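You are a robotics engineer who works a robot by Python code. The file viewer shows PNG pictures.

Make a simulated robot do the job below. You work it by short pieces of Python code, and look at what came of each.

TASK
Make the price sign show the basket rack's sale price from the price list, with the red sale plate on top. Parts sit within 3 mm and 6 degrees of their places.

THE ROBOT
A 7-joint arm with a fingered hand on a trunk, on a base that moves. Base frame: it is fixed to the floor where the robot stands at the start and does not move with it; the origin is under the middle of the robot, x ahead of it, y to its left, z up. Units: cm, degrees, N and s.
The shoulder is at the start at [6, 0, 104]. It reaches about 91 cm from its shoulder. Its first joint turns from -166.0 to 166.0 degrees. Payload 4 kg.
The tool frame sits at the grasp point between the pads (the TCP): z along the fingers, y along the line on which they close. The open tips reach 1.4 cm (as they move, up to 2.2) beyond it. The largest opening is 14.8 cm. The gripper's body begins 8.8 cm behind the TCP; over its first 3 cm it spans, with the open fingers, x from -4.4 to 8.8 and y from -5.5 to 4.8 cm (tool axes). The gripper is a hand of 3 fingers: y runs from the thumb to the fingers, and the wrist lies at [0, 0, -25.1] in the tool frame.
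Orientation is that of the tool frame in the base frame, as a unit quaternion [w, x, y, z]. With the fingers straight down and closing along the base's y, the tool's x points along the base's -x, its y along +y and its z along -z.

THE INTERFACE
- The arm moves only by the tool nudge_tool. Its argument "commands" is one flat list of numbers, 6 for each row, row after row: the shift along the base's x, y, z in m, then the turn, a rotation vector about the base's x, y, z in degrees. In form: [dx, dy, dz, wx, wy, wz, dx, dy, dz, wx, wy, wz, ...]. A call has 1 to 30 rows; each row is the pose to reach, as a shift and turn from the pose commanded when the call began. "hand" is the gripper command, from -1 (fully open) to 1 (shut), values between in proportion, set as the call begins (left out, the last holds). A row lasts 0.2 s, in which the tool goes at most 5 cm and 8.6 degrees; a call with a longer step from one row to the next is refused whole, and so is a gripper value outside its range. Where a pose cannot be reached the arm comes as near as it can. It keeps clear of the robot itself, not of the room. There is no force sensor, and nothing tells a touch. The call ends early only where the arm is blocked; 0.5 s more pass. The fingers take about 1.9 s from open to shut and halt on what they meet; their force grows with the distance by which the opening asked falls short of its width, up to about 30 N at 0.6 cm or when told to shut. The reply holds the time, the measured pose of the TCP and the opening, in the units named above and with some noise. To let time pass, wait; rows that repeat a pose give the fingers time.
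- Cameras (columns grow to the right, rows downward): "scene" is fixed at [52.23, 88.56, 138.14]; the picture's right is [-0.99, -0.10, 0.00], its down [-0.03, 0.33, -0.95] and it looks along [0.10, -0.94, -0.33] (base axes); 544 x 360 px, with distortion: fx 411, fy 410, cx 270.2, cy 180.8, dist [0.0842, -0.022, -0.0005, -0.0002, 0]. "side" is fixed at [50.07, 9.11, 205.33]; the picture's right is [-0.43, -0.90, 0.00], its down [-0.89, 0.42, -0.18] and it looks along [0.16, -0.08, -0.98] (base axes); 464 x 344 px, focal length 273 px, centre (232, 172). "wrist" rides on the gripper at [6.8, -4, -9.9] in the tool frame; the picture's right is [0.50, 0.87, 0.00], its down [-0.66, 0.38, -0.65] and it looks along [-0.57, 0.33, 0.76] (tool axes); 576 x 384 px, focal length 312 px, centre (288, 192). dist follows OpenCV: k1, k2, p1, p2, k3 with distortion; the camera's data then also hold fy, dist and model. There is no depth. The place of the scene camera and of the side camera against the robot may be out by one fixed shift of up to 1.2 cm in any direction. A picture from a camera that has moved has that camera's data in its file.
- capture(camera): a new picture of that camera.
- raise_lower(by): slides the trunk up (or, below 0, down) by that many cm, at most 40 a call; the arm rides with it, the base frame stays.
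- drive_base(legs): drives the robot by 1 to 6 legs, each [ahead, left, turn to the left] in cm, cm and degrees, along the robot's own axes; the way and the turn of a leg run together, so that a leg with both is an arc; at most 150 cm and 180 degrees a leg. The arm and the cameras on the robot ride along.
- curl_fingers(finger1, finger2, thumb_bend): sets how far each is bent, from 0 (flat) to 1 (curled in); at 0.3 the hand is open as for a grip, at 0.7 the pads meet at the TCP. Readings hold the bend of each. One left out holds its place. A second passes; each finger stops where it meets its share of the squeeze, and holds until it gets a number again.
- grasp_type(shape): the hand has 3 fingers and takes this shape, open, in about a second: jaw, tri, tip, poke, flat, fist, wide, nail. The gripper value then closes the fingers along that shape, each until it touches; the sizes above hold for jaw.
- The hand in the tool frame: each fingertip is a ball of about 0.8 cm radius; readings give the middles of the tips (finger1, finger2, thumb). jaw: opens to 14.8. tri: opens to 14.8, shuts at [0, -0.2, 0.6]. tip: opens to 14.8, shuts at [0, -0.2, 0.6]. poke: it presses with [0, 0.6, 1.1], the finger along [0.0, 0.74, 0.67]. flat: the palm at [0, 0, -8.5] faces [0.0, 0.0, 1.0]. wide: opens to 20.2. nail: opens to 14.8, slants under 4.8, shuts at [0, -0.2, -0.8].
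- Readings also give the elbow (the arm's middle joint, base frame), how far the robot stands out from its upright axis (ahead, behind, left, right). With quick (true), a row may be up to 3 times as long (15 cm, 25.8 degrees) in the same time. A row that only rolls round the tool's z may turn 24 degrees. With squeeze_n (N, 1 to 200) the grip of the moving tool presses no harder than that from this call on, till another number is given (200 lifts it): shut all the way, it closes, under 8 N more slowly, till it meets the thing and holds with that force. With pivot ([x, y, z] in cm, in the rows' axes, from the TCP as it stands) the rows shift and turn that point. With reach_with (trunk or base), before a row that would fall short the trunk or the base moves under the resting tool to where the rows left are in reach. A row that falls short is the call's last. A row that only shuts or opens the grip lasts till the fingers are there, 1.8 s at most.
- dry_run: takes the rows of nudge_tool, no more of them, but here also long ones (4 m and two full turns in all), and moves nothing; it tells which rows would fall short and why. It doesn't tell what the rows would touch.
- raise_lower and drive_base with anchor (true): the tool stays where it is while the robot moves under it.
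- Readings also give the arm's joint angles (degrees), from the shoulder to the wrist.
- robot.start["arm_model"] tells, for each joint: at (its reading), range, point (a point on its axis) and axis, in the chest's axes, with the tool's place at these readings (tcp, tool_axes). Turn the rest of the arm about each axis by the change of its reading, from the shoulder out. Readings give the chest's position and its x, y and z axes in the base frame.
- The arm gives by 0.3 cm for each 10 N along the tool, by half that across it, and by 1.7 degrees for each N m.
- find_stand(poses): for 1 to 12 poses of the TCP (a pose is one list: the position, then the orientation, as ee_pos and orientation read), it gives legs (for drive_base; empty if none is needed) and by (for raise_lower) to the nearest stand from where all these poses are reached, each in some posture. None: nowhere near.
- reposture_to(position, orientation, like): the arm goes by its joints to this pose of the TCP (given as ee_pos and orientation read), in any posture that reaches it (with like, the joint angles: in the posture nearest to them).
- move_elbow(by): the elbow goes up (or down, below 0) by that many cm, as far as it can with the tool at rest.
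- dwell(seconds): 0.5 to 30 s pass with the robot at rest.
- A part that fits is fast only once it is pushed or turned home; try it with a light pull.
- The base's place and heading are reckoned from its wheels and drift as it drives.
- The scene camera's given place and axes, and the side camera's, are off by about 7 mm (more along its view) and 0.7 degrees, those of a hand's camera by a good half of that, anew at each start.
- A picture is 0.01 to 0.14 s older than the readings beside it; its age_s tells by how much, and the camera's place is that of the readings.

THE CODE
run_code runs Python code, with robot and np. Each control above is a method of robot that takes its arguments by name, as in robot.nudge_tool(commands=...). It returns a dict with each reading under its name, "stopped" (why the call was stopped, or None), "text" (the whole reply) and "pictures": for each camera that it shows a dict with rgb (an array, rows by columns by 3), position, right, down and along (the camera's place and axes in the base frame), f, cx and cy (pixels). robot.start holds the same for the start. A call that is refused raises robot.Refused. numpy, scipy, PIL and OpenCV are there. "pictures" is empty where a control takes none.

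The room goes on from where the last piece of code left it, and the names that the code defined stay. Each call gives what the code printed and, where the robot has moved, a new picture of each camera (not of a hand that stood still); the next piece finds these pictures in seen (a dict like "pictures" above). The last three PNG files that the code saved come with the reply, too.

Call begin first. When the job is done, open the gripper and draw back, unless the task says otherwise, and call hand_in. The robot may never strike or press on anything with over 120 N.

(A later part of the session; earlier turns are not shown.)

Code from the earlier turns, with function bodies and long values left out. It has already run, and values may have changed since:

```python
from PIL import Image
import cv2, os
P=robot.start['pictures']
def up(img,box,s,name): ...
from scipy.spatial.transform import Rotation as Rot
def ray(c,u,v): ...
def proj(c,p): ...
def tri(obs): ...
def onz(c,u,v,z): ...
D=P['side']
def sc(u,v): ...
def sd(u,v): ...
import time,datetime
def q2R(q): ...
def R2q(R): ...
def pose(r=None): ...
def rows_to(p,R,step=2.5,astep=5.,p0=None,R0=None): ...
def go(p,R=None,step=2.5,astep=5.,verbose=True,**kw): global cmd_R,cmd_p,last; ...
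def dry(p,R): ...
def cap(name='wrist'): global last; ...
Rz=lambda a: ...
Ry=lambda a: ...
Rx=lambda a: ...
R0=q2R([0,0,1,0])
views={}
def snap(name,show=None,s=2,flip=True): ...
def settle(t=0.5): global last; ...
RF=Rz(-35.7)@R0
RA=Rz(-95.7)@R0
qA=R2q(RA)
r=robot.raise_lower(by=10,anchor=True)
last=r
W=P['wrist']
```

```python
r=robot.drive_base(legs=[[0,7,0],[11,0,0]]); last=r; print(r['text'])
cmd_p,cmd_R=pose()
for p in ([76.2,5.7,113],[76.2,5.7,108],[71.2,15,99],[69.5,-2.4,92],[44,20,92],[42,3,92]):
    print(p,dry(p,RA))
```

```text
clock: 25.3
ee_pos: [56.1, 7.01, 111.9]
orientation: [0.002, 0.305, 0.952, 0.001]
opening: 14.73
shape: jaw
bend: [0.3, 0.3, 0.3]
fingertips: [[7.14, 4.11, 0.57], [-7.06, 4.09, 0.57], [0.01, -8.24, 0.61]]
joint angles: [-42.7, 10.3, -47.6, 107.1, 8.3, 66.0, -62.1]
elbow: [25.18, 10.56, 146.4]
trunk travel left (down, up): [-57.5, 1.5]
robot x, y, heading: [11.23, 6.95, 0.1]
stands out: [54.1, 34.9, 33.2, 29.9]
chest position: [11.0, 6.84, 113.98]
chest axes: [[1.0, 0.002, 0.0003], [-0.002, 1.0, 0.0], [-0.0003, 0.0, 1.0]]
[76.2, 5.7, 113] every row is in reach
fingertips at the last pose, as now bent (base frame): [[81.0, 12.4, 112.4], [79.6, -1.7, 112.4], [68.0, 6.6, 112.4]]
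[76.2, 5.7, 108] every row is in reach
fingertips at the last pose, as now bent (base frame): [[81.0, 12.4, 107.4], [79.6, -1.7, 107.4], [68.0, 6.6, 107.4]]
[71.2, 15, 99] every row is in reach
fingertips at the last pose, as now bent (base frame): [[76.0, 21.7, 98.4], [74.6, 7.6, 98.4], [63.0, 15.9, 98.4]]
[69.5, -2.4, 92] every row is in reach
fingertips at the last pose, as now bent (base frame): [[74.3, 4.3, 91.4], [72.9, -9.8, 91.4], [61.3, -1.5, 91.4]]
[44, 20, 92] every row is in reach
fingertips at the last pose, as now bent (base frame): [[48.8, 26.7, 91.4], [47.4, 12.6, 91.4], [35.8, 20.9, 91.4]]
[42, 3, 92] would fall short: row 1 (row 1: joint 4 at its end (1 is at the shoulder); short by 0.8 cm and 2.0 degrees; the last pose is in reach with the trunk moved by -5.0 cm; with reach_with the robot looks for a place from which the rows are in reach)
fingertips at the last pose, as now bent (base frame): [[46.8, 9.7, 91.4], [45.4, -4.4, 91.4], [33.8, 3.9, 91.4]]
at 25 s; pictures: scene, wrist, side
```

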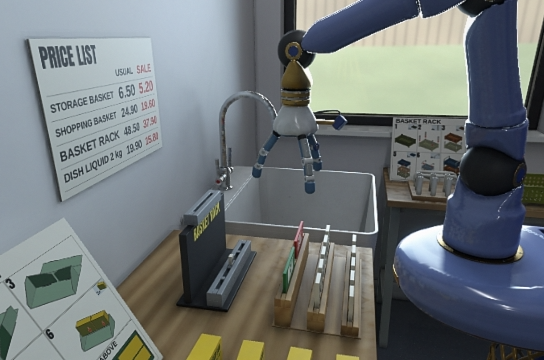

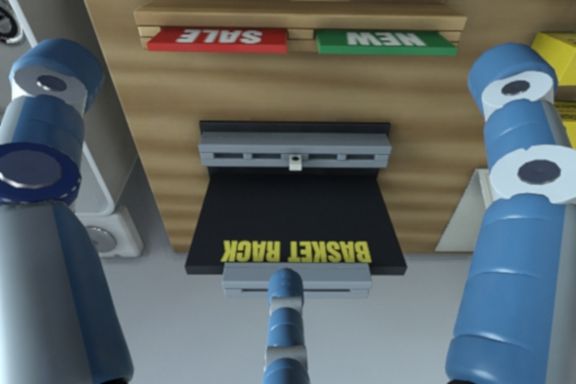

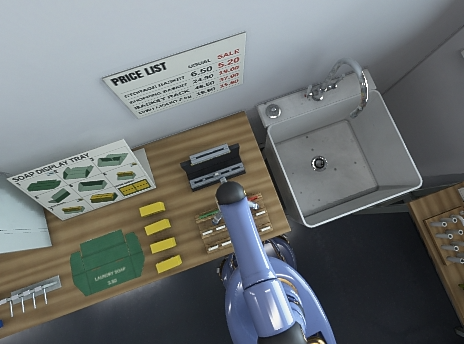

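```python
am=robot.start['arm_model']
def fk(q,upto=False):
    T=np.eye(4); pts=[]
    for i in range(7):
        a=np.array(am['axis'][i]);a=a/np.linalg.norm(a);p=np.array(am['point'][i])
        pts.append((T@np.r_[p,1])[:3])
        R=Rot.from_rotvec(a*(q[i]-am['at'][i]),degrees=True).as_matrix()
        M=np.eye(4);M[:3,:3]=R;M[:3,3]=p-R@p
        T=T@M
    return (T@np.r_[am['tcp'],1])[:3],T[:3,:3]@np.array(am['tool_axes']).T,pts
for j4 in (2,10,20,30,40,140,147):
    q=list(am['at']);q[3]=j4
    p,R,pts=fk(q);print(j4,np.linalg.norm(pts[5]-pts[1]))
print(fk(last['joint angles'])[0]+last['chest position'],last['ee_pos'])
```

```text
2 66.1235765190787
10 66.3907760241292
20 66.27009992894297
30 65.64526678810289
40 64.5210377093582
140 29.453122706706584
147 25.76885446179138
[ 55.9    6.87 111.83] [56.1, 7.01, 111.9]
at 25 s; pictures: none, as the robot has not moved
```

```python
r=robot.drive_base(legs=[[-2.2,3,0]]); last=r; print(r['text'])
settle(1.0)
cmd_p,cmd_R=pose()
cmd_R=RF if False else cmd_R
for p in ([76.2,5.7,111],[76.2,5.7,108],[71.2,15,99],[69.5,-2.4,92],[44,20,92],[42,3.5,91.5]):
    print(p,dry(p,RA).split('\n')[0])
for i in range(5):
    settle(0.5); print(last['ee_pos'],last['orientation'],last['chest position'],last['robot x, y, heading'])
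```

```text
clock: 26.3
ee_pos: [54.02, 9.92, 111.75]
orientation: [0.002, 0.305, 0.952, 0.001]
opening: 14.73
shape: jaw
bend: [0.3, 0.3, 0.3]
fingertips: [[7.14, 4.11, 0.57], [-7.06, 4.09, 0.57], [0.01, -8.24, 0.61]]
joint angles: [-42.8, 10.2, -47.6, 107.1, 8.3, 65.9, -62.0]
elbow: [22.85, 13.63, 146.51]
trunk travel left (down, up): [-57.5, 1.5]
robot x, y, heading: [9.01, 10.14, -0.2]
stands out: [54.1, 35.3, 33.1, 31.9]
chest position: [9.03, 9.73, 113.97]
chest axes: [[1.0, 0.0021, -0.0005], [-0.0021, 1.0, 0.0007], [0.0005, -0.0007, 1.0]]
[76.2, 5.7, 111] every row is in reach
[76.2, 5.7, 108] every row is in reach
[71.2, 15, 99] every row is in reach
[69.5, -2.4, 92] every row is in reach
[44, 20, 92] every row is in reach
[42, 3.5, 91.5] every row is in reach
[54.02, 10.06, 111.8] [0.002, 0.305, 0.952, 0.001] [8.9, 9.86, 114.05] [9.0, 10.14, -0.2]
[54.02, 10.07, 111.8] [0.002, 0.305, 0.952, 0.001] [8.9, 9.86, 114.05] [9.0, 10.15, -0.2]
[54.02, 10.07, 111.8] [0.002, 0.305, 0.952, 0.001] [8.9, 9.87, 114.05] [9.0, 10.15, -0.2]
[54.02, 10.06, 111.8] [0.002, 0.305, 0.952, 0.001] [8.9, 9.87, 114.05] [9.0, 10.15, -0.2]
[54.02, 10.06, 111.8] [0.002, 0.305, 0.952, 0.001] [8.9, 9.86, 114.05] [9.0, 10.15, -0.2]
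at 30 s; pictures: scene, wrist, side
```

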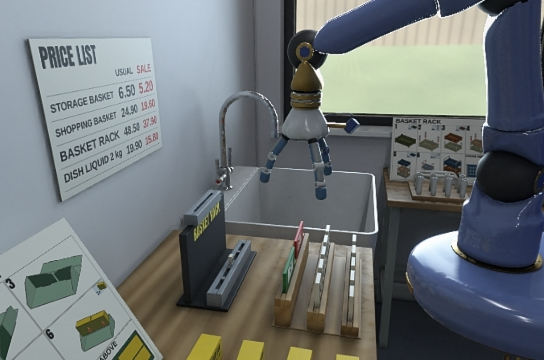

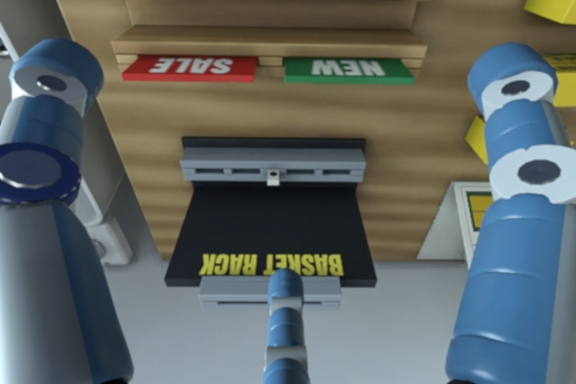

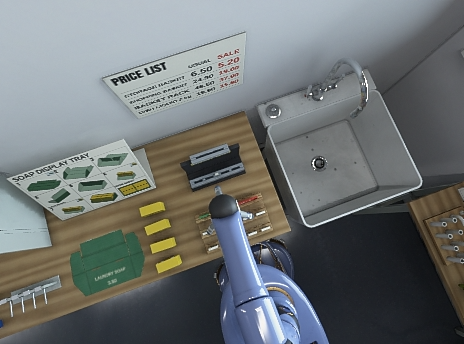

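```python
import pickle
views={}
plan=[('v1',[47,8,104],RF),('v2',[60,7,103],RF),('v3',[62,18,104],RA),('v4',[50,18,103],RA),
('v5',[55,24,105],Rz(-125)@R0),('v6',[48,9,105],Ry(-15)@RF),('v7',[48,-2,104],Rz(15)@R0),('v8',[62,-3,105],Rz(15)@R0),
('v9',[56,8,106],Ry(15)@RF),('v10',[66,7,111],RF),('v11',[70,14,111],RA)]
for n_,p,R in plan:
    ok=go(p,R); settle(0.7); snap(n_); print(n_,last['joint angles'],last['elbow'])
    if not ok: break
pickle.dump(views,open('views.pkl','wb'))
def mont(names,fn,cols=2):
    ims=[views[n]['rgb'][::-1,::-1] for n in names]
    while len(ims)%cols: ims.append(np.zeros_like(ims[0]))
    Image.fromarray(np.vstack([np.hstack(ims[i:i+cols]) for i in range(0,len(ims),cols)])).save(fn)
N=list(views)
mont(N[:4],'a.png');mont(N[4:8],'b.png');mont(N[8:],'c.png')
```

```text
at [ 46.74   7.91 104.26] err [-0.26 -0.09  0.26] aerr [ 0.04 -0.25  0.17] open 14.73 t 31.3
v1 [-42.9, 3.2, -47.6, 128.5, 3.1, 49.2, -61.0] [20.12, 11.08, 147.62]
at [ 59.81   6.92 102.96] err [-0.19 -0.08 -0.04] aerr [-0.04  0.25  0.32] open 14.73 t 33.6
v2 [-28.5, 28.3, -42.0, 102.1, 21.9, 58.1, -76.1] [32.3, 16.6, 142.34]
at [ 61.92  18.15 104.2 ] err [-0.08  0.15  0.2 ] aerr [-0.08 -0.08 -0.05] open 14.73 t 37.1
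v3 [-47.9, 36.4, -54.3, 95.2, 32.0, 65.1, -9.1] [31.68, 23.81, 139.43]
at [ 49.86  18.06 102.93] err [-0.14  0.06 -0.07] aerr [-0.01 -0.16  0.02] open 14.73 t 39.2
v4 [-69.4, 18.8, -64.2, 121.8, 21.6, 51.9, -1.5] [22.52, 20.12, 145.53]
at [ 55.    23.99 105.15] err [ 0.   -0.01  0.15] aerr [ 0.15  0.21 -0.08] open 14.73 t 41.5
v5 [-69.3, 31.7, -65.5, 106.3, 32.4, 63.6, 26.7] [24.69, 26.32, 142.04]
at [ 47.97   8.98 105.15] err [-0.03 -0.02  0.15] aerr [ 0.04 -0.33 -0.25] open 14.73 t 46.6
v6 [-73.2, -20.2, -65.7, 138.0, -32.6, 39.3, -24.1] [15.41, -0.96, 145.96]
at [ 47.99  -2.03 103.99] err [-0.01 -0.03 -0.01] aerr [ 0.23  0.03 -0.41] open 14.73 t 50.0
v7 [-90.2, -40.9, -88.7, 122.7, -45.6, 66.8, -80.7] [19.04, -12.21, 139.47]
at [ 61.78  -3.14 105.  ] err [-0.22 -0.14  0.  ] aerr [-0.13  0.1  -0.41] open 14.73 t 52.3
v8 [-118.4, -50.2, -104.8, 92.2, -49.7, 77.3, -84.1] [30.62, -11.89, 134.87]
at [ 55.85   7.87 106.07] err [-0.15 -0.13  0.07] aerr [-0.14 -0.1   0.13] open 14.73 t 55.5
v9 [-133.3, -41.6, -113.8, 94.5, -32.9, 84.4, -28.0] [33.7, -4.82, 138.3]
at [ 65.95   6.84 111.07] err [-0.05 -0.16  0.07] aerr [-0.    0.36 -0.19] open 14.73 t 57.6
v10 [-138.4, -42.9, -114.6, 78.8, -38.7, 82.5, -31.3] [35.06, -3.57, 137.63]
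at [ 69.87  14.11 111.1 ] err [-0.13  0.11  0.1 ] aerr [-0.24  0.09  0.02] open 14.73 t 61.2
v11 [-154.0, -48.2, -118.7, 65.9, -41.1, 87.1, 33.0] [40.1, 1.4, 135.16]
at 62 s; pictures: scene, wrist, side, a.png, b.png, c.png
```

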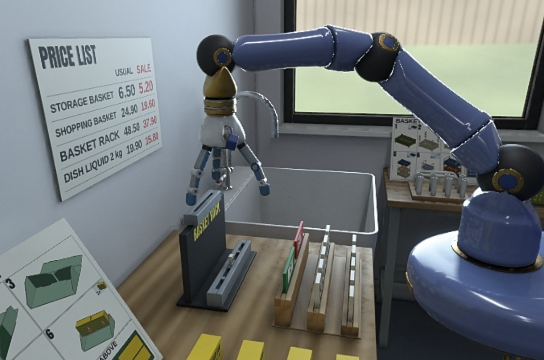

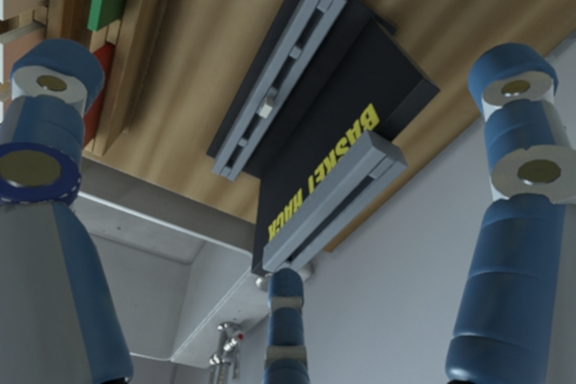

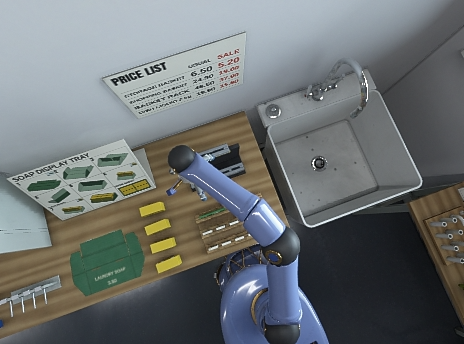

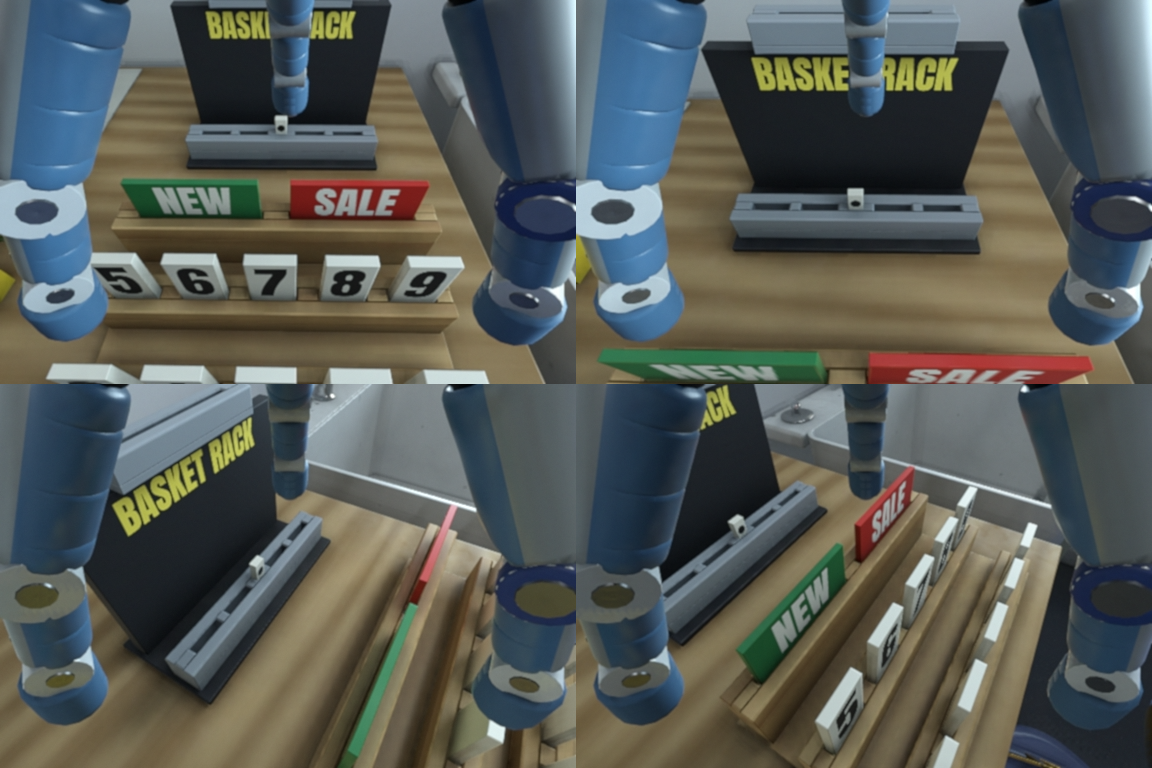

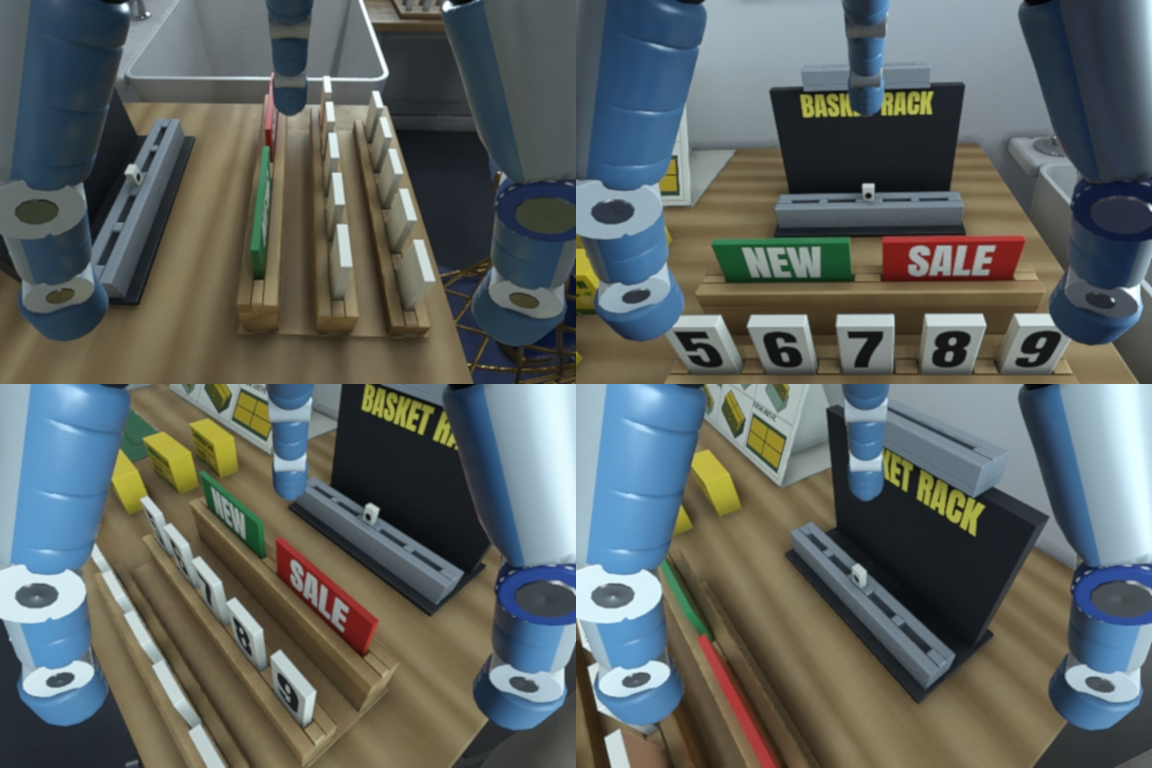

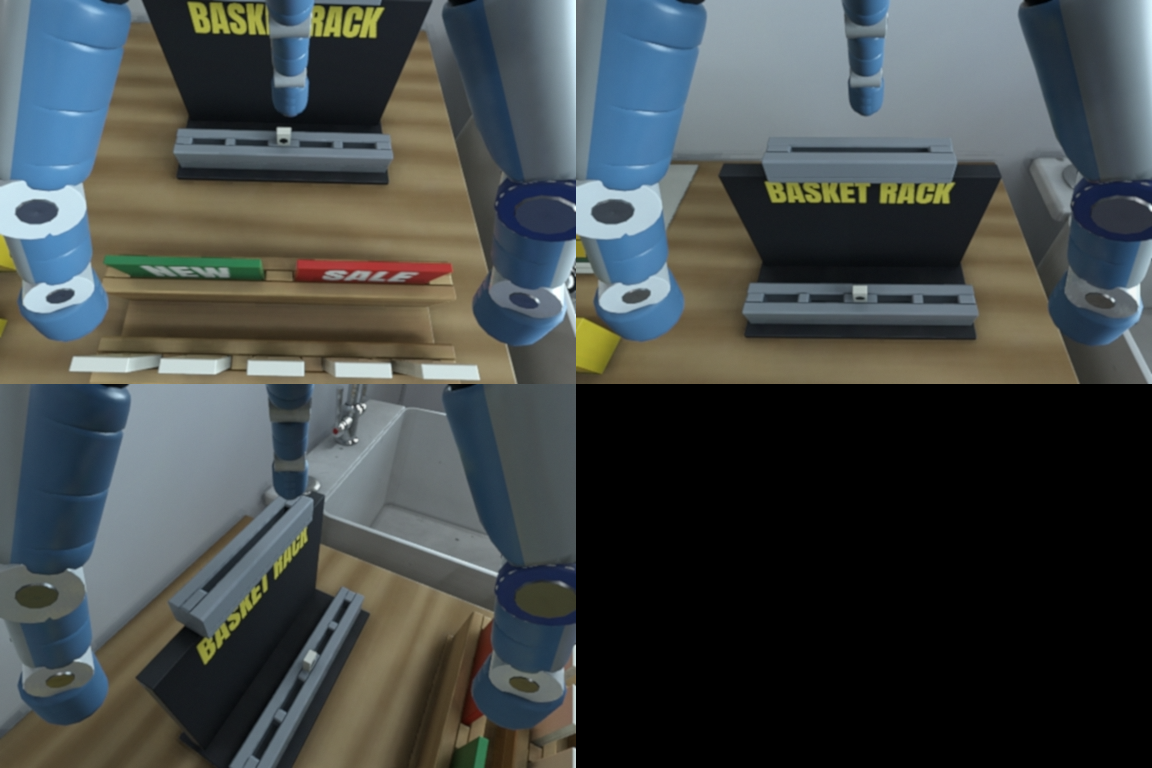

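```python
off={'v1':(0,0),'v2':(576,0),'v3':(0,384),'v4':(576,384),'v5':(0,0),'v6':(576,0),'v7':(0,384),'v8':(576,384),'v9':(0,0),'v10':(576,0),'v11':(0,384)}
def ob(n,u,v): return (views[n],575-(u-off[n][0]),383-(v-off[n][1]))
cl={'rail FL':[('v1',187,137),('v2',731,217),('v3',185,676),('v10',743,308),('v9',174,151)],
'rail FR':[('v1',376,138),('v2',983,219),('v3',322,517),('v10',978,310),('v8',940,676)],
'rail BL':[('v1',190,125),('v2',736,194),('v3',166,661),('v10',748,284)],
'rail BR':[('v1',373,126),('v2',977,196),('v3',303,511),('v10',973,286),('v8',953,661)],
'hold FL':[('v2',746,23),('v10',762,160),('v11',197,620)],
'hold FR':[('v2',960,25),('v10',956,160),('v11',313,503),('v8',983,466)],
'hold BL':[('v10',769,138),('v11',170,601)],
'hold BR':[('v10',949,139),('v8',1008,454)],
'panel TL':[('v2',702,54),('v10',720,176),('v11',152,688)],
'panel TR':[('v2',1009,54),('v10',1000,176),('v8',1033,520)],
'base FL':[('v2',733,251),('v3',211,702),('v10',744,336)],
'base FR':[('v2',979,253),('v3',331,541),('v10',976,338),('v8',922,697)],
'red TL':[('v1',291,184),('v6',882,240),('v7',277,541),('v9',296,271)],
'red TR':[('v1',429,185),('v6',1025,240),('v7',373,623),('v9',452,273)],
'7 TL':[('v1',242,262),('v6',836,319),('v4',918,593)],
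'7 TR':[('v1',297,262),('v6',895,319),('v4',933,559)],
'9 TR':[('v1',464,265),('v7',306,695),('v4',977,490)],
'5 TL':[('v4',831,728),('v5',350,268)],
'0 TL':[('v5',433,281)],
}
T0=Rz(-5.7)
for k,o in cl.items():
    if len(o)<2: continue
    p,e=tri([ob(*x) for x in o]); print(k,p,T0.T@p,e)
for n in ('v1','v11'):
    c=views[n]; print(c['tR'].T@(c['position']-c['tp']), c['tR'].T@np.stack([c['right'],c['down'],c['along']],1))
```

```text
rail FL [71.2  18.66 88.37] [69.   25.64 88.37] [0.4, 0.1, 0.28, 0.03, 0.19]
rail FR [68.25 -5.4  88.9 ] [68.45  1.41 88.9 ] [0.33, 0.1, 0.59, 0.1, 0.45]
rail BL [73.54 18.42 88.76] [71.35 25.63 88.76] [0.18, 0.1, 0.35, 0.12]
rail BR [70.67 -5.57 88.98] [70.88  1.47 88.98] [0.21, 0.17, 0.41, 0.21, 0.13]
hold FL [ 76.39  13.6  103.99] [ 74.66  21.12 103.99] [0.08, 0.16, 0.09]
hold FR [ 74.31  -1.24 104.27] [ 74.06   6.15 104.27] [0.22, 0.35, 0.41, 0.24]
hold BL [ 78.73  13.19 104.28] [ 77.03  20.94 104.28] [0.11, 0.11]
hold BR [ 77.19  -1.55 104.36] [ 76.96   6.12 104.36] [0.0, 0.0]
panel TL [ 77.48  17.86 101.44] [ 75.32  25.47 101.44] [0.1, 0.19, 0.1]
panel TR [ 74.42  -5.52 102.2 ] [ 74.6   1.9 102.2] [0.44, 0.16, 0.3]
base FL [69.23 19.17 85.15] [66.99 25.95 85.15] [0.02, 0.2, 0.2]
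base FR [66.59 -5.35 85.56] [66.79  1.29 85.56] [0.17, 0.6, 0.16, 0.77]
red TL [55.55  6.91 95.78] [54.58 12.4  95.78] [0.06, 0.2, 0.21, 0.22]
red TR [54.26 -3.8  95.97] [54.37  1.6  95.97] [0.06, 0.04, 0.05, 0.05]
7 TL [49.28 10.97 95.11] [47.95 15.81 95.11] [0.25, 0.43, 0.68]
7 TR [49.07  7.25 94.96] [48.11 12.09 94.96] [0.17, 0.31, 0.48]
9 TR [47.7  -3.69 94.96] [47.83  1.07 94.96] [0.27, 0.21, 0.44]
5 TL [50.29 21.81 94.37] [47.87 26.7  94.37] [0.02, 0.02]
[ 6.71 -3.72 -9.76] [[ 0.5  -0.66 -0.57]
 [ 0.87  0.38  0.33]
 [-0.   -0.65  0.76]]
[ 6.78 -3.99 -9.92] [[ 0.5  -0.65 -0.57]
 [ 0.87  0.38  0.33]
 [ 0.   -0.65  0.76]]
at 62 s; pictures: none, as the robot has not moved
```

```python
C0=None
for n,c in views.items():
    Rc=c['tR'].T@np.stack([c['right'],c['down'],c['along']],1)
    if C0 is None: C0=views['v11']['tR'].T@np.stack([views['v11'][k] for k in('right','down','along')],1)
    print(n,c['tR'].T@(c['position']-c['tp']), Rot.from_matrix(Rc@C0.T).as_rotvec(degrees=True),c['age_s'])
for i in range(6):
    settle(0.5); c=cap(); print(last['ee_pos'],last['orientation'],last['joint angles'],c['position'],np.round(c['along'],4).tolist())
```

```text
v1 [ 6.71 -3.72 -9.76] [-0.2   0.16  0.03] 0.042
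v2 [  6.72  -3.96 -10.01] [-0.11  0.18 -0.05] 0.037
v3 [ 6.85 -3.88 -9.83] [-0.08  0.01  0.07] 0.028
v4 [ 7.03 -3.86 -9.81] [-0.07  0.19  0.1 ] 0.023
v5 [ 6.91 -3.88 -9.95] [-0.12  0.04  0.05] 0.034
v6 [  6.77  -4.   -10.02] [-0.2   0.26 -0.09] 0.021
v7 [ 6.91 -3.83 -9.85] [0.08 0.13 0.05] 0.029
v8 [ 6.79 -3.91 -9.95] [-0.02  0.14 -0.17] 0.024
v9 [  6.75  -3.89 -10.03] [-0.14  0.12  0.08] 0.016
v10 [ 6.82 -3.98 -9.9 ] [0.01 0.02 0.08] 0.044
v11 [ 6.78 -3.99 -9.92] [-0. -0.  0.] 0.035
[69.86, 14.07, 111.12] [0.0, 0.741, 0.672, -0.001] [-154.0, -48.2, -118.7, 65.9, -41.1, 87.1, 33.0] [ 66.56  21.21 121.04] [0.2686, -0.5975, -0.7555]
[69.86, 14.07, 111.12] [0.0, 0.741, 0.672, -0.001] [-154.0, -48.2, -118.7, 65.9, -41.1, 87.1, 33.0] [ 66.56  21.21 121.04] [0.2686, -0.5975, -0.7555]
[69.86, 14.07, 111.12] [0.0, 0.741, 0.672, -0.001] [-154.0, -48.2, -118.7, 65.9, -41.1, 87.1, 33.0] [ 66.56  21.21 121.04] [0.2686, -0.5975, -0.7555]
[69.86, 14.07, 111.12] [0.0, 0.741, 0.672, -0.001] [-154.0, -48.2, -118.7, 65.9, -41.1, 87.1, 33.0] [ 66.56  21.21 121.04] [0.2686, -0.5975, -0.7555]
[69.86, 14.07, 111.12] [0.0, 0.741, 0.672, -0.001] [-154.0, -48.2, -118.7, 65.9, -41.1, 87.1, 33.0] [ 66.56  21.21 121.04] [0.2686, -0.5975, -0.7555]
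[69.86, 14.07, 111.12] [0.0, 0.741, 0.672, -0.001] [-154.0, -48.2, -118.7, 65.9, -41.1, 87.1, 33.0] [ 66.56  21.21 121.04] [0.2686, -0.5975, -0.7555]
at 65 s; pictures: scene, wrist, side
```

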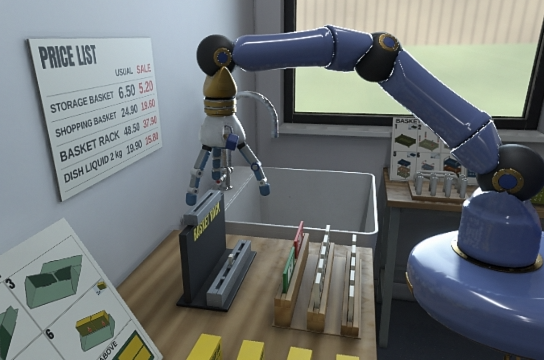

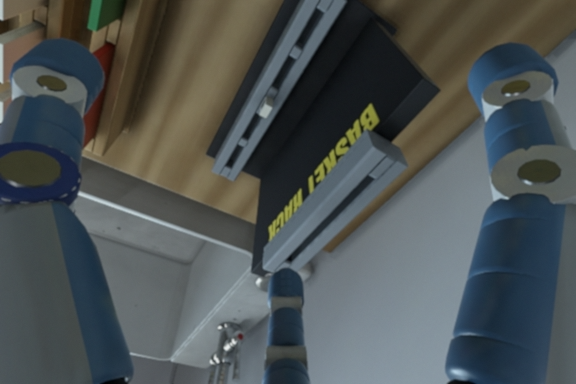

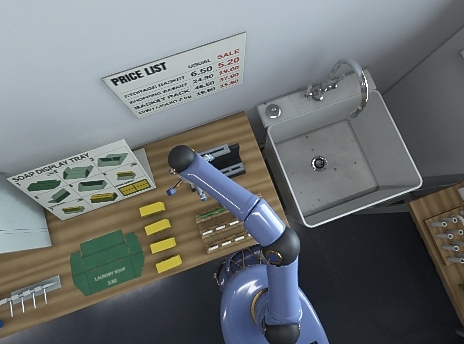

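```python
def camR(c): 
    M=np.stack([c['right'],c['down'],c['along']],1); U,_,Vt=np.linalg.svd(M); return U@Vt
Cn=Rot.from_matrix([c['tR'].T@camR(c) for c in views.values()]).mean().as_matrix()
on=np.mean([c['tR'].T@(c['position']-c['tp']) for c in views.values()],0)
print(np.round(Cn,4).tolist(),on)
c0=P['wrist']; print(np.round(R0.T@camR(c0),4).tolist(), R0.T@(c0['position']-np.array(robot.start['ee_pos'])))
def toolpose(c):
    R=camR(c)@Cn.T; return np.array(c['position'])-R@on,R
for n_,p,R in plan:
    c=views[n_]; tp,tR=toolpose(c)
    print(n_,'cam-derived err',tp-p,Rot.from_matrix(tR@R.T).as_rotvec(degrees=True),' reading err',c['tp']-p,Rot.from_matrix(c['tR']@R.T).as_rotvec(degrees=True))
```

```text
[[0.5002, -0.6552, -0.5661], [0.8659, 0.3783, 0.3273], [-0.0003, -0.6539, 0.7566]] [ 6.82 -3.9  -9.91]
[[0.5005, -0.6548, -0.5663], [0.8657, 0.3785, 0.3275], [-0.0001, -0.6542, 0.7563]] [ 6.8  -4.04 -9.81]
v1 cam-derived err [-0.03  0.01  0.13] [ 0.06 -0.25  0.16]  reading err [-0.23 -0.09  0.28] [-0.07 -0.22  0.17]
v2 cam-derived err [-0.15 -0.16  0.07] [-0.04  0.07  0.13]  reading err [-0.2  -0.08 -0.02] [-0.11  0.04  0.06]
v3 cam-derived err [-0.08  0.07 -0.02] [-0.11 -0.15 -0.03]  reading err [-0.1   0.07  0.05] [-0.01 -0.16  0.02]
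v4 cam-derived err [-0.08  0.28 -0.17] [ 0.07  0.   -0.06]  reading err [-0.13  0.07 -0.06] [0.   0.   0.02]
v5 cam-derived err [0.02 0.07 0.12] [ 0.12  0.12 -0.01]  reading err [-0.04  0.02  0.07] [0.2  0.11 0.03]
v6 cam-derived err [-0.07 -0.07  0.24] [ 0.19 -0.29 -0.11]  reading err [-0.02  0.    0.15] [ 0.04 -0.33 -0.25]
v7 cam-derived err [-0.12 -0.12 -0.01] [-0.15 -0.03 -0.22]  reading err [-0.03 -0.14  0.06] [ 0.    0.   -0.18]
v8 cam-derived err [-0.23 -0.14  0.03] [-0.17 -0.   -0.23]  reading err [-0.24 -0.14  0.  ] [-0.11 -0.01 -0.41]
v9 cam-derived err [-0.03 -0.19  0.15] [-0.05 -0.02  0.15]  reading err [-0.13 -0.16  0.05] [-0.09  0.01  0.23]
v10 cam-derived err [-0.12 -0.3   0.06] [-0.17  0.23 -0.26]  reading err [-0.08 -0.2   0.07] [-0.04  0.25 -0.19]
v11 cam-derived err [-0.25  0.02  0.14] [-0.18  0.17  0.12]  reading err [-0.14  0.07  0.12] [-0.08  0.08  0.11]
at 65 s; pictures: none, as the robot has not moved
```

```python
def upf(n,box,s,fn):
    c=views[n] if isinstance(n,str) else n
    up(np.ascontiguousarray(c['rgb'][::-1,::-1]),box,s,fn)
upf('v2',(145,175,415,260),5,'a.png')
upf('v11',(150,90,390,384),4,'b.png')
upf('v7',(170,130,420,384),4,'c.png')
```

```text
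at 65 s; pictures: a.png, b.png, c.png
```

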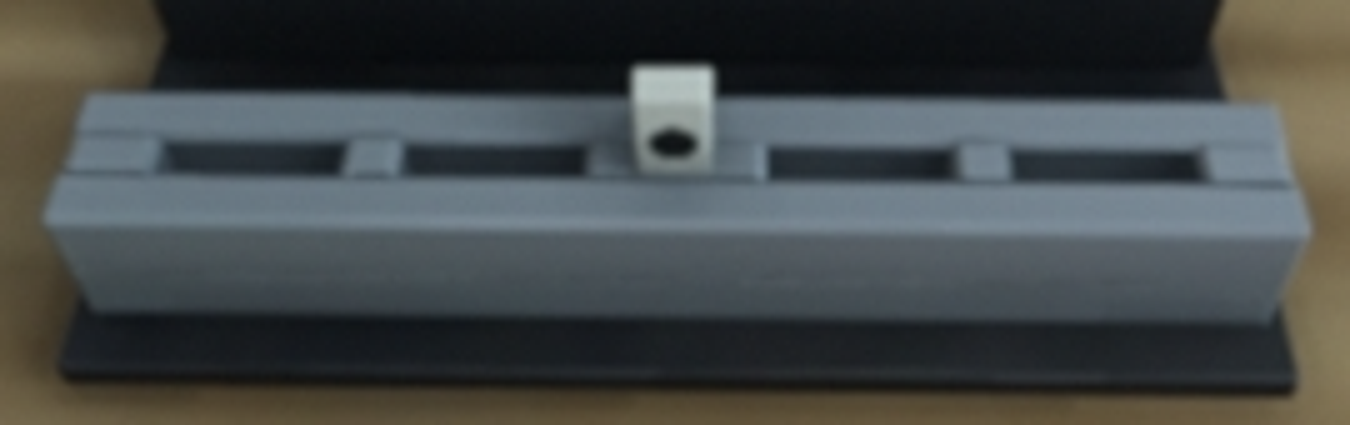

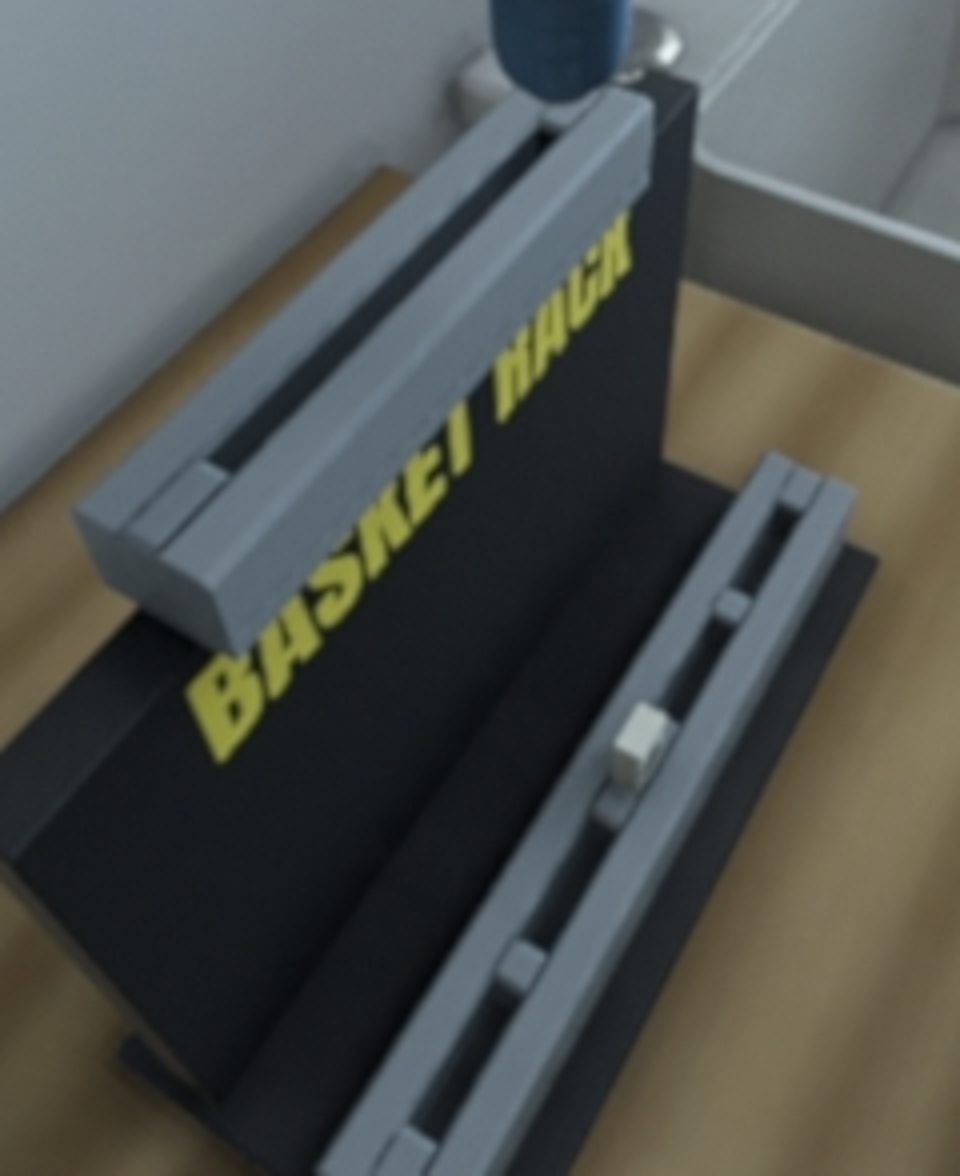

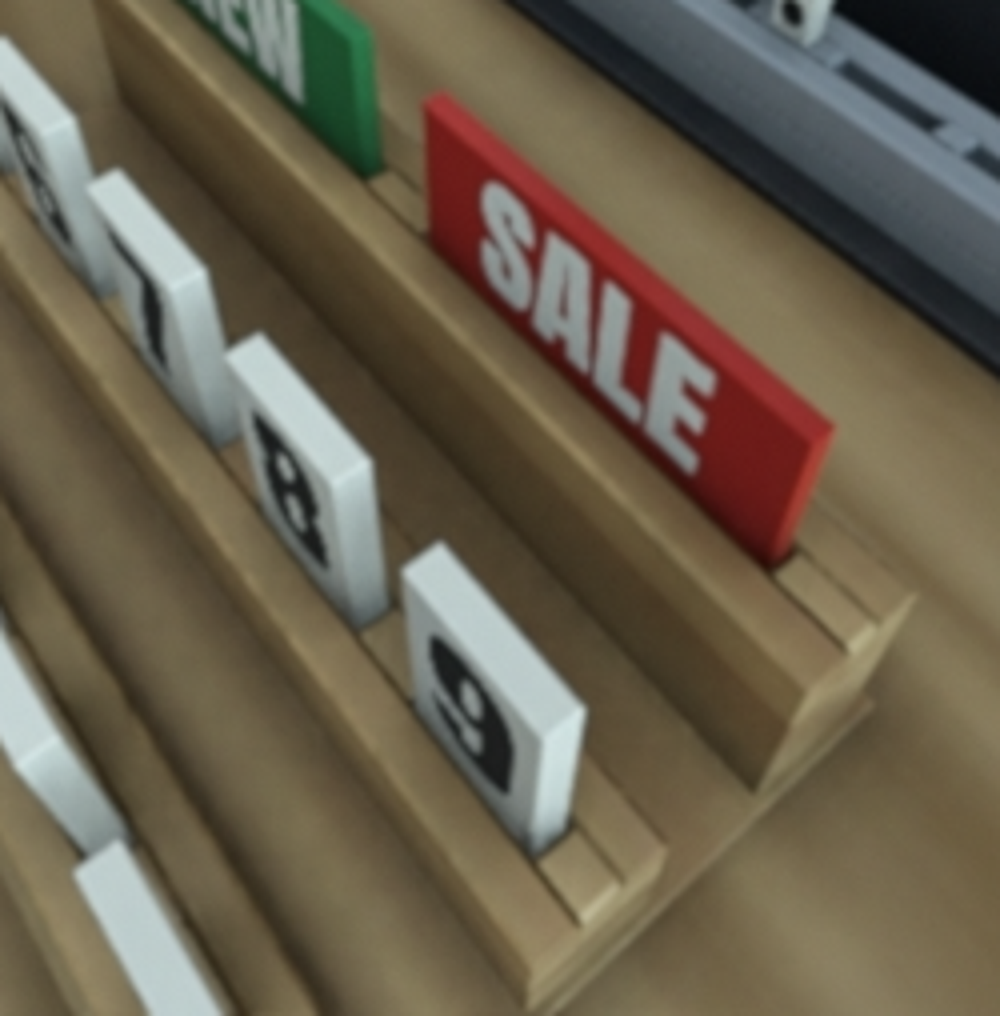

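```python
from scipy.optimize import least_squares
from scipy.ndimage import map_coordinates, gaussian_filter
# finger mask for the open hand, from low variance + hand-drawn polygons (original image coords)
mask_open=np.zeros((384,576),np.uint8)
cv2.fillPoly(mask_open,[np.array([(0,60),(25,35),(75,33),(110,70),(95,130),(90,200),(115,270),(140,384),(0,384)]),
 np.array([(576,60),(545,38),(495,36),(462,75),(478,140),(482,200),(455,290),(440,384),(576,384)]),
 np.array([(262,280),(275,262),(297,262),(309,280),(318,384),(256,384)])],1)
par=dict(sx=71.0,sy=6.5,syaw=-7.0,z0=85.2,zb=85.6,zr=88.7,r=1.35,wr=12.1,b0=-3.1,b1=7.0,wb=12.2,p0=5.0,p1=6.6,wp=12.0,zp=101.8,
 h0=4.4,h1=7.1,wh=7.5,zh=104.2,zh0=102.0,hs=5.75,ht=0.35,hw=5.6,s1=3.55,s2=8.35,sw=1.9,st=0.45,
 ryaw=-6.0,tw=1.8,tt=0.4,zt1=93.0,zt2=95.0,zp3=95.9,pw=5.45,pt=0.3,
 cx=0,cy=0,cz=0,crx=0,cry=0,crz=0,fs=0)
tl={0:(44.0,20.4),4:(41.6,-1.8),5:(50.5,20.0),9:(48.2,-1.9)}
for i in range(10):
    a,b=(tl[0],tl[4]) if i<5 else (tl[5],tl[9]); f=(i%5)/4
    par[f'x{i}']=a[0]+(b[0]-a[0])*f; par[f'y{i}']=a[1]+(b[1]-a[1])*f
par.update(xR=55.2,yR=1.5,xG=56.6,yG=15.0)
# --- stage 1: point BA for the mount
def camcorr(c,p,dv=None):
    R=camR(c); Rt=R@Cn.T
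    pos=np.array(c['position'])+Rt@np.array([p['cx'],p['cy'],p['cz']])
    R=R@Rot.from_rotvec([p['crx'],p['cry'],p['crz']],degrees=True).as_matrix()
    if dv is not None:
        tp=np.array(c['position'])-Rt@on
        dR=Rot.from_rotvec(dv[3:],degrees=True).as_matrix()
        pos=tp+dv[:3]+dR@(pos-tp); R=dR@R
    return dict(position=pos,right=R[:,0],down=R[:,1],along=R[:,2],f=c['f']*(1+p['fs']/100),cx=c['cx']-0.5,cy=c['cy']-0.5,rgb=c['rgb'])
keys=[k for k in cl if len(cl[k])>1]
X0=np.array([tri([ob(*x) for x in cl[k]])[0] for k in keys])
def res1(x):
    p=dict(zip(['cx','cy','cz','crx','cry','crz'],x[:6]));p['fs']=0; X=x[6:].reshape(-1,3); out=[]
    for k,Xk in zip(keys,X):
        for o in cl[k]:
            c,u,v=ob(*o); out+=list(proj(camcorr(c,p),Xk)[0]-[u,v])
    return np.r_[out,x[:3]/0.4,x[3:6]/0.4]
s=least_squares(res1,np.r_[np.zeros(6),X0.ravel()],loss='soft_l1')
print(s.x[:6],np.std(s.fun))
X1=dict(zip(keys,s.x[6:].reshape(-1,3)))
for k in keys: print(k,X1[k],Rz(-6.5).T@X1[k])
```

```text
[ 0.51 -0.   -0.75 -0.41  0.24  0.2 ] 1.6167300594767402
rail FL [71.33 19.23 89.1 ] [68.69 27.18 89.1 ]
rail FR [68.4  -5.26 89.21] [68.55  2.52 89.21]
rail BL [73.55 18.93 89.69] [70.93 27.14 89.69]
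rail BR [70.69 -5.18 89.79] [70.82  2.85 89.79]
hold FL [ 76.52  14.06 104.79] [ 74.44  22.63 104.79]
hold FR [ 74.47  -1.05 104.94] [ 74.11   7.39 104.94]
hold BL [ 78.91  13.64 105.05] [ 76.86  22.49 105.05]
hold BR [ 77.34  -1.32 104.9 ] [ 76.99   7.44 104.9 ]
panel TL [ 77.57  18.33 102.31] [ 75.    27.   102.31]
panel TR [ 74.46  -5.31 102.93] [ 74.58   3.16 102.93]
base FL [69.23 19.62 86.24] [66.57 27.33 86.24]
base FR [66.58 -5.1  86.06] [66.73  2.47 86.06]
red TL [55.5   7.35 96.38] [54.31 13.58 96.38]
red TR [54.24 -3.65 96.29] [54.3   2.51 96.29]
7 TL [49.24 11.26 95.92] [47.65 16.76 95.92]
7 TR [49.1   7.54 95.48] [47.93 13.05 95.48]
9 TR [47.59 -3.55 95.5 ] [47.69  1.86 95.5 ]
5 TL [50.62 22.11 94.96] [47.79 27.69 94.96]
at 65 s; pictures: none, as the robot has not moved
```

```python
par.update(dict(zip(['cx','cy','cz','crx','cry','crz'],s.x[:6])))
par.update(sx=71.0,sy=6.93,syaw=-6.8,z0=85.8,zb=86.2,zr=89.5,r=1.2,wr=12.2,b0=-3.1,b1=7.0,wb=12.4,p0=5.05,p1=6.6,wp=12.0,zp=102.6,
 h0=4.5,h1=7.15,wh=7.55,zh=104.9,zh0=102.6,hs=5.83,zt1=93.6,zt2=95.6,zp3=96.35,xR=55.17,yR=1.82,xG=56.7,yG=15.4,ryaw=-6.5,pw=5.5)
for i in range(10): par[f'y{i}']+=0.3
def model(p):
    """boxes: (name, origin xy, yaw, lo, hi, edge kinds) ; returns occluder boxes and edge list"""
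    B=[];E=[]
    def box(name,o,yaw,lo,hi,edges='tv',occ=True):
        R=Rz(yaw);O=np.array([o[0],o[1],0.]);lo=np.array(lo,float);hi=np.array(hi,float)
        if occ: B.append((name,O,R,lo,hi))
        f=lambda a,b,z:O+R@np.array([a,b,z])
        cs=[(lo[0],lo[1]),(lo[0],hi[1]),(hi[0],hi[1]),(hi[0],lo[1])]
        for i in range(4):
            if 't' in edges: E.append((name,f(*cs[i],hi[2]),f(*cs[(i+1)%4],hi[2])))
            if 'b' in edges: E.append((name,f(*cs[i],lo[2]),f(*cs[(i+1)%4],lo[2])))
            if 'v' in edges: E.append((name,f(*cs[i],lo[2]),f(*cs[i],hi[2])))
    so=(p['sx'],p['sy']);sy=p['syaw']
    box('base',so,sy,(p['b0'],-p['wb'],p['z0']),(p['b1'],p['wb'],p['zb']),'b')
    box('rail',so,sy,(-p['r'],-p['wr'],p['zb']),(p['r'],p['wr'],p['zr']),'tvb')
    box('panel',so,sy,(p['p0'],-p['wp'],p['zb']),(p['p1'],p['wp'],p['zp']),'tv')
    box('hold',so,sy,(p['h0'],-p['wh'],p['zh0']),(p['h1'],p['wh'],p['zh']),'tvb')
    box('hslot',so,sy,(p['hs']-p['ht'],-p['hw'],0),(p['hs']+p['ht'],p['hw'],p['zh']),'t',False)
    box('dot',so,sy,(-.45,-.7,p['zr']),(.45,.7,p['zr']+2.0),'')
    for k,b in enumerate((p['s2'],p['s1'],-p['s1'],-p['s2'])):
        box(f'slot{k}',so,sy,(-p['st'],b-p['sw'],0),(p['st'],b+p['sw'],p['zr']),'t',False)
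    for i in range(10):
        if i in gone: continue
        zt=p['zt1'] if i<5 else p['zt2']
        box(f't{i}',(p[f'x{i}'],p[f'y{i}']),p['ryaw'],(-p['tt'],-p['tw'],zt-4.0),(p['tt'],p['tw'],zt))
    for k in 'RG':
        if k in gone: continue
        box(k,(p['x'+k],p['y'+k]),p['ryaw'],(-p['pt'],-p['pw'],p['zp3']-3.0),(p['pt'],p['pw'],p['zp3']))
    return B,E
gone=set()
def visible(pos,X,B,eps=0.04):
    vis=np.ones(len(X),bool)
    for name,O,R,lo,hi in B:
        o=R.T@(pos-O); d=(X-pos)@R
        with np.errstate(divide='ignore',invalid='ignore'):
            t1=(lo+eps-o)/d;t2=(hi-eps-o)/d
        tn=np.minimum(t1,t2).max(1);tf=np.maximum(t1,t2).min(1)
        vis&=~((tn<tf)&(tn<1)&(tf>0))
    return vis
def overlay(c,p,fn=None,s=3,dv=None,box=None,extra=None,usemodel=True):
    cc=camcorr(c,p,dv);B,E=model(p)
    if not usemodel: E=[]
    im=cv2.resize(c['rgb'],None,fx=s,fy=s,interpolation=cv2.INTER_CUBIC)
    for name,a,b in E+(extra or []):
        n=max(4,int(np.linalg.norm(b-a)/0.15));X=a+np.linspace(0,1,n)[:,None]*(b-a)
        X=X[visible(cc['position'],X,B)&((X-cc['position'])@cc['along']>2)]
        if not len(X): continue
        for u,v in proj(cc,X):
            if 0<=u<576 and 0<=v<384: cv2.circle(im,(int(round((u+.5)*s-.5)),int(round((v+.5)*s-.5))),1,(255,0,255) if name!='x' else (0,255,0),-1)
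    im=np.ascontiguousarray(im[::-1,::-1])
    if box: im=im[box[1]*s:box[3]*s,box[0]*s:box[2]*s]
    if fn: Image.fromarray(im).save(fn)
    return im
def find_edges(c,cc,B,E,rng,mask,thr=3.,sp=0.35):
    img=gaussian_filter((c['rgb']/255.)**1.0*255,(0.5,0.5,0)); out=[]
    ss=np.arange(-rng-1,rng+1.01,0.25)
    for ei,(name,a,b) in enumerate(E):
        L=np.linalg.norm(b-a); n=max(2,int(L/sp)) if L<8 else int(L/(2*sp)); m=min(0.3/L,0.35)
        ts=np.linspace(m,1-m,n);X=a+ts[:,None]*(b-a)
        ok=visible(cc['position'],X,B)&((X-cc['position'])@cc['along']>2)
        if not ok.any(): continue
        ts=ts[ok];X=X[ok]
        U=proj(cc,X);Dd=proj(cc,X+(b-a)/L*0.05)-U;Dd/=np.linalg.norm(Dd,axis=1)[:,None];Nn=np.stack([-Dd[:,1],Dd[:,0]],1)
        for t,u,nn,dd in zip(ts,U,Nn,Dd):
            if not(6<u[0]<570 and 6<u[1]<378) or mask[int(u[1]),int(u[0])]: continue
            pr=0
            for k in(-1,0,1):
                Q=u+ss[:,None]*nn+k*dd
                pr=pr+np.stack([map_coordinates(img[...,ch],[Q[:,1],Q[:,0]],order=1,mode='nearest') for ch in range(3)],1)/3
            g=np.linalg.norm(pr[4:]-pr[:-4],axis=1)/np.sqrt(3);sg=ss[2:-2]
            pk=[i for i in range(1,len(g)-1) if g[i]>=g[i-1] and g[i]>g[i+1] and g[i]>thr]
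            if not pk: continue
            i=max(pk,key=lambda i:g[i]*np.exp(-(sg[i]/rng)**2))
            w=np.clip(g[max(0,i-5):i+6]-0.7*g[i],0,None); s0=(w*sg[max(0,i-5):i+6]).sum()/w.sum()
            out.append((ei,t,*(u+s0*nn),*nn,g[i]))
    return np.array(out).reshape(-1,7)
def fit(names,free,rng,dvs,sigv=(0.07,0.1),prior={}):
    B,E=model(par)
    ms={n:find_edges(views[n],camcorr(views[n],par,dvs.get(n)),B,E,rng,views[n].get('mask',mask_open)) for n in names}
    x0=np.r_[[par[k] for k in free],np.concatenate([dvs.get(n,np.zeros(6)) for n in names])]
    def res(x):
        p=dict(par);p.update(zip(free,x));B,E=model(p)
        A=np.array([e[1] for e in E]);Bb=np.array([e[2] for e in E]);out=[];pri=[]
        for j,n in enumerate(names):
            dv=x[len(free)+6*j:len(free)+6*j+6];m=ms[n];ei=m[:,0].astype(int)
            X=A[ei]+m[:,1:2]*(Bb[ei]-A[ei])
            r=((proj(camcorr(views[n],p,dv),X)-m[:,2:4])*m[:,4:6]).sum(1)
            r=np.sign(r)*np.sqrt(2*0.4**2*np.log1p(r**2/0.4**2)/2+1e-12)
            out.append(r/1.0); pri.append(np.r_[dv[:3]/sigv[0],dv[3:]/sigv[1]])
        pr=[(p[k]-m)/sd_ for k,(m,sd_) in prior.items()]
        return np.concatenate(out+pri+[pr,(x[:len(free)]-x0[:len(free)])*0.3])
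    s=least_squares(res,x0,max_nfev=15)
    par.update(zip(free,map(float,s.x)))
    for j,n in enumerate(names): dvs[n]=s.x[len(free)+6*j:len(free)+6*j+6]
    nt=sum(len(m) for m in ms.values())
    print('n',nt,'med',np.median(abs(s.fun[:nt])))
    cov=np.linalg.inv(s.jac.T@s.jac)
    return dict(zip(free,np.sqrt(np.diag(cov))))
dvs={}
free=[k for k in par if k not in('fs',)]
pri={k:(0,0.5) for k in('cx','cy','cz','crx','cry','crz')}
t0=time.time()
for rng in (5,3,2):
    sdv=fit(list(views),free,rng,dvs,prior=pri)
print(time.time()-t0)
print({k:(round(par[k],2),round(float(sdv[k]),2)) for k in free})
for n in dvs: print(n,dvs[n])
overlay(views['v4'],par,'a.png',2,dvs['v4']);overlay(views['v1'],par,'b.png',2,dvs['v1']);overlay(views['v11'],par,'c.png',2,dvs['v11']);
```

```text
n 7424 med 0.21712453856907332
n 7549 med 0.18281695695975997
n 7504 med 0.18011813227504161
80.84806776046753
{'sx': (70.76, 0.04), 'sy': (6.84, 0.04), 'syaw': (-6.16, 0.14), 'z0': (85.1, 0.18), 'zb': (85.8, 0.18), 'zr': (88.79, 0.18), 'r': (1.65, 0.01), 'wr': (12.0, 0.03), 'b0': (-2.95, 0.02), 'b1': (8.41, 3.33), 'wb': (12.42, 0.04), 'p0': (5.3, 0.02), 'p1': (6.85, 0.04), 'wp': (11.92, 0.03), 'zp': (101.77, 0.18), 'h0': (4.46, 0.03), 'h1': (7.59, 0.04), 'wh': (7.48, 0.02), 'zh': (104.12, 0.18), 'zh0': (101.87, 0.18), 'hs': (6.03, 0.03), 'ht': (0.3, 0.01), 'hw': (5.49, 0.04), 's1': (3.59, 0.02), 's2': (8.37, 0.03), 'sw': (1.84, 0.01), 'st': (0.42, 0.01), 'ryaw': (-6.25, 0.14), 'tw': (1.81, 0.01), 'tt': (0.42, 0.0), 'zt1': (92.88, 0.18), 'zt2': (94.9, 0.18), 'zp3': (95.66, 0.18), 'pw': (5.46, 0.02), 'pt': (0.3, 0.0), 'cx': (0.07, 0.06), 'cy': (-0.03, 0.06), 'cz': (0.08, 0.19), 'crx': (0.01, 0.05), 'cry': (0.42, 0.1), 'crz': (-0.01, 0.11), 'x0': (44.22, 0.07), 'y0': (20.97, 0.07), 'x1': (43.63,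 0.06), 'y1': (15.41, 0.06), 'x2': (43.02, 0.06), 'y2': (9.84, 0.06), 'x3': (42.42, 0.07), 'y3': (4.29, 0.07), 'x4': (41.8, 0.07), 'y4': (-1.24, 0.07), 'x5': (50.67, 0.06), 'y5': (20.27, 0.06), 'x6': (50.07, 0.05), 'y6': (14.71, 0.05), 'x7': (49.46, 0.05), 'y7': (9.14, 0.05), 'x8': (48.85, 0.05), 'y8': (3.6, 0.05), 'x9': (48.24, 0.06), 'y9': (-1.95, 0.06), 'xR': (55.18, 0.04), 'yR': (1.73, 0.04), 'xG': (56.65, 0.04), 'yG': (15.22, 0.04)}
v1 [-0.1  -0.03 -0.01  0.   -0.01 -0.02]
v2 [ 0.02  0.03 -0.    0.03  0.03 -0.03]
v3 [ 0.   -0.06  0.08 -0.03 -0.01  0.02]
v4 [-0.02 -0.04  0.13 -0.09 -0.01  0.02]
v5 [-0.01  0.05 -0.04 -0.02  0.06  0.01]
v6 [-0.01 -0.03 -0.11 -0.04  0.05 -0.04]
v7 [ 0.09  0.04  0.06  0.04 -0.   -0.04]
v8 [ 0.   -0.03 -0.03  0.02  0.02  0.  ]
v9 [-0.03  0.06  0.01  0.1   0.06  0.06]
v10 [-0.02  0.05 -0.05  0.02  0.04  0.01]
v11 [ 0.09 -0.04 -0.04 -0.01  0.02 -0.01]
at 65 s; pictures: a.png, b.png, c.png
```

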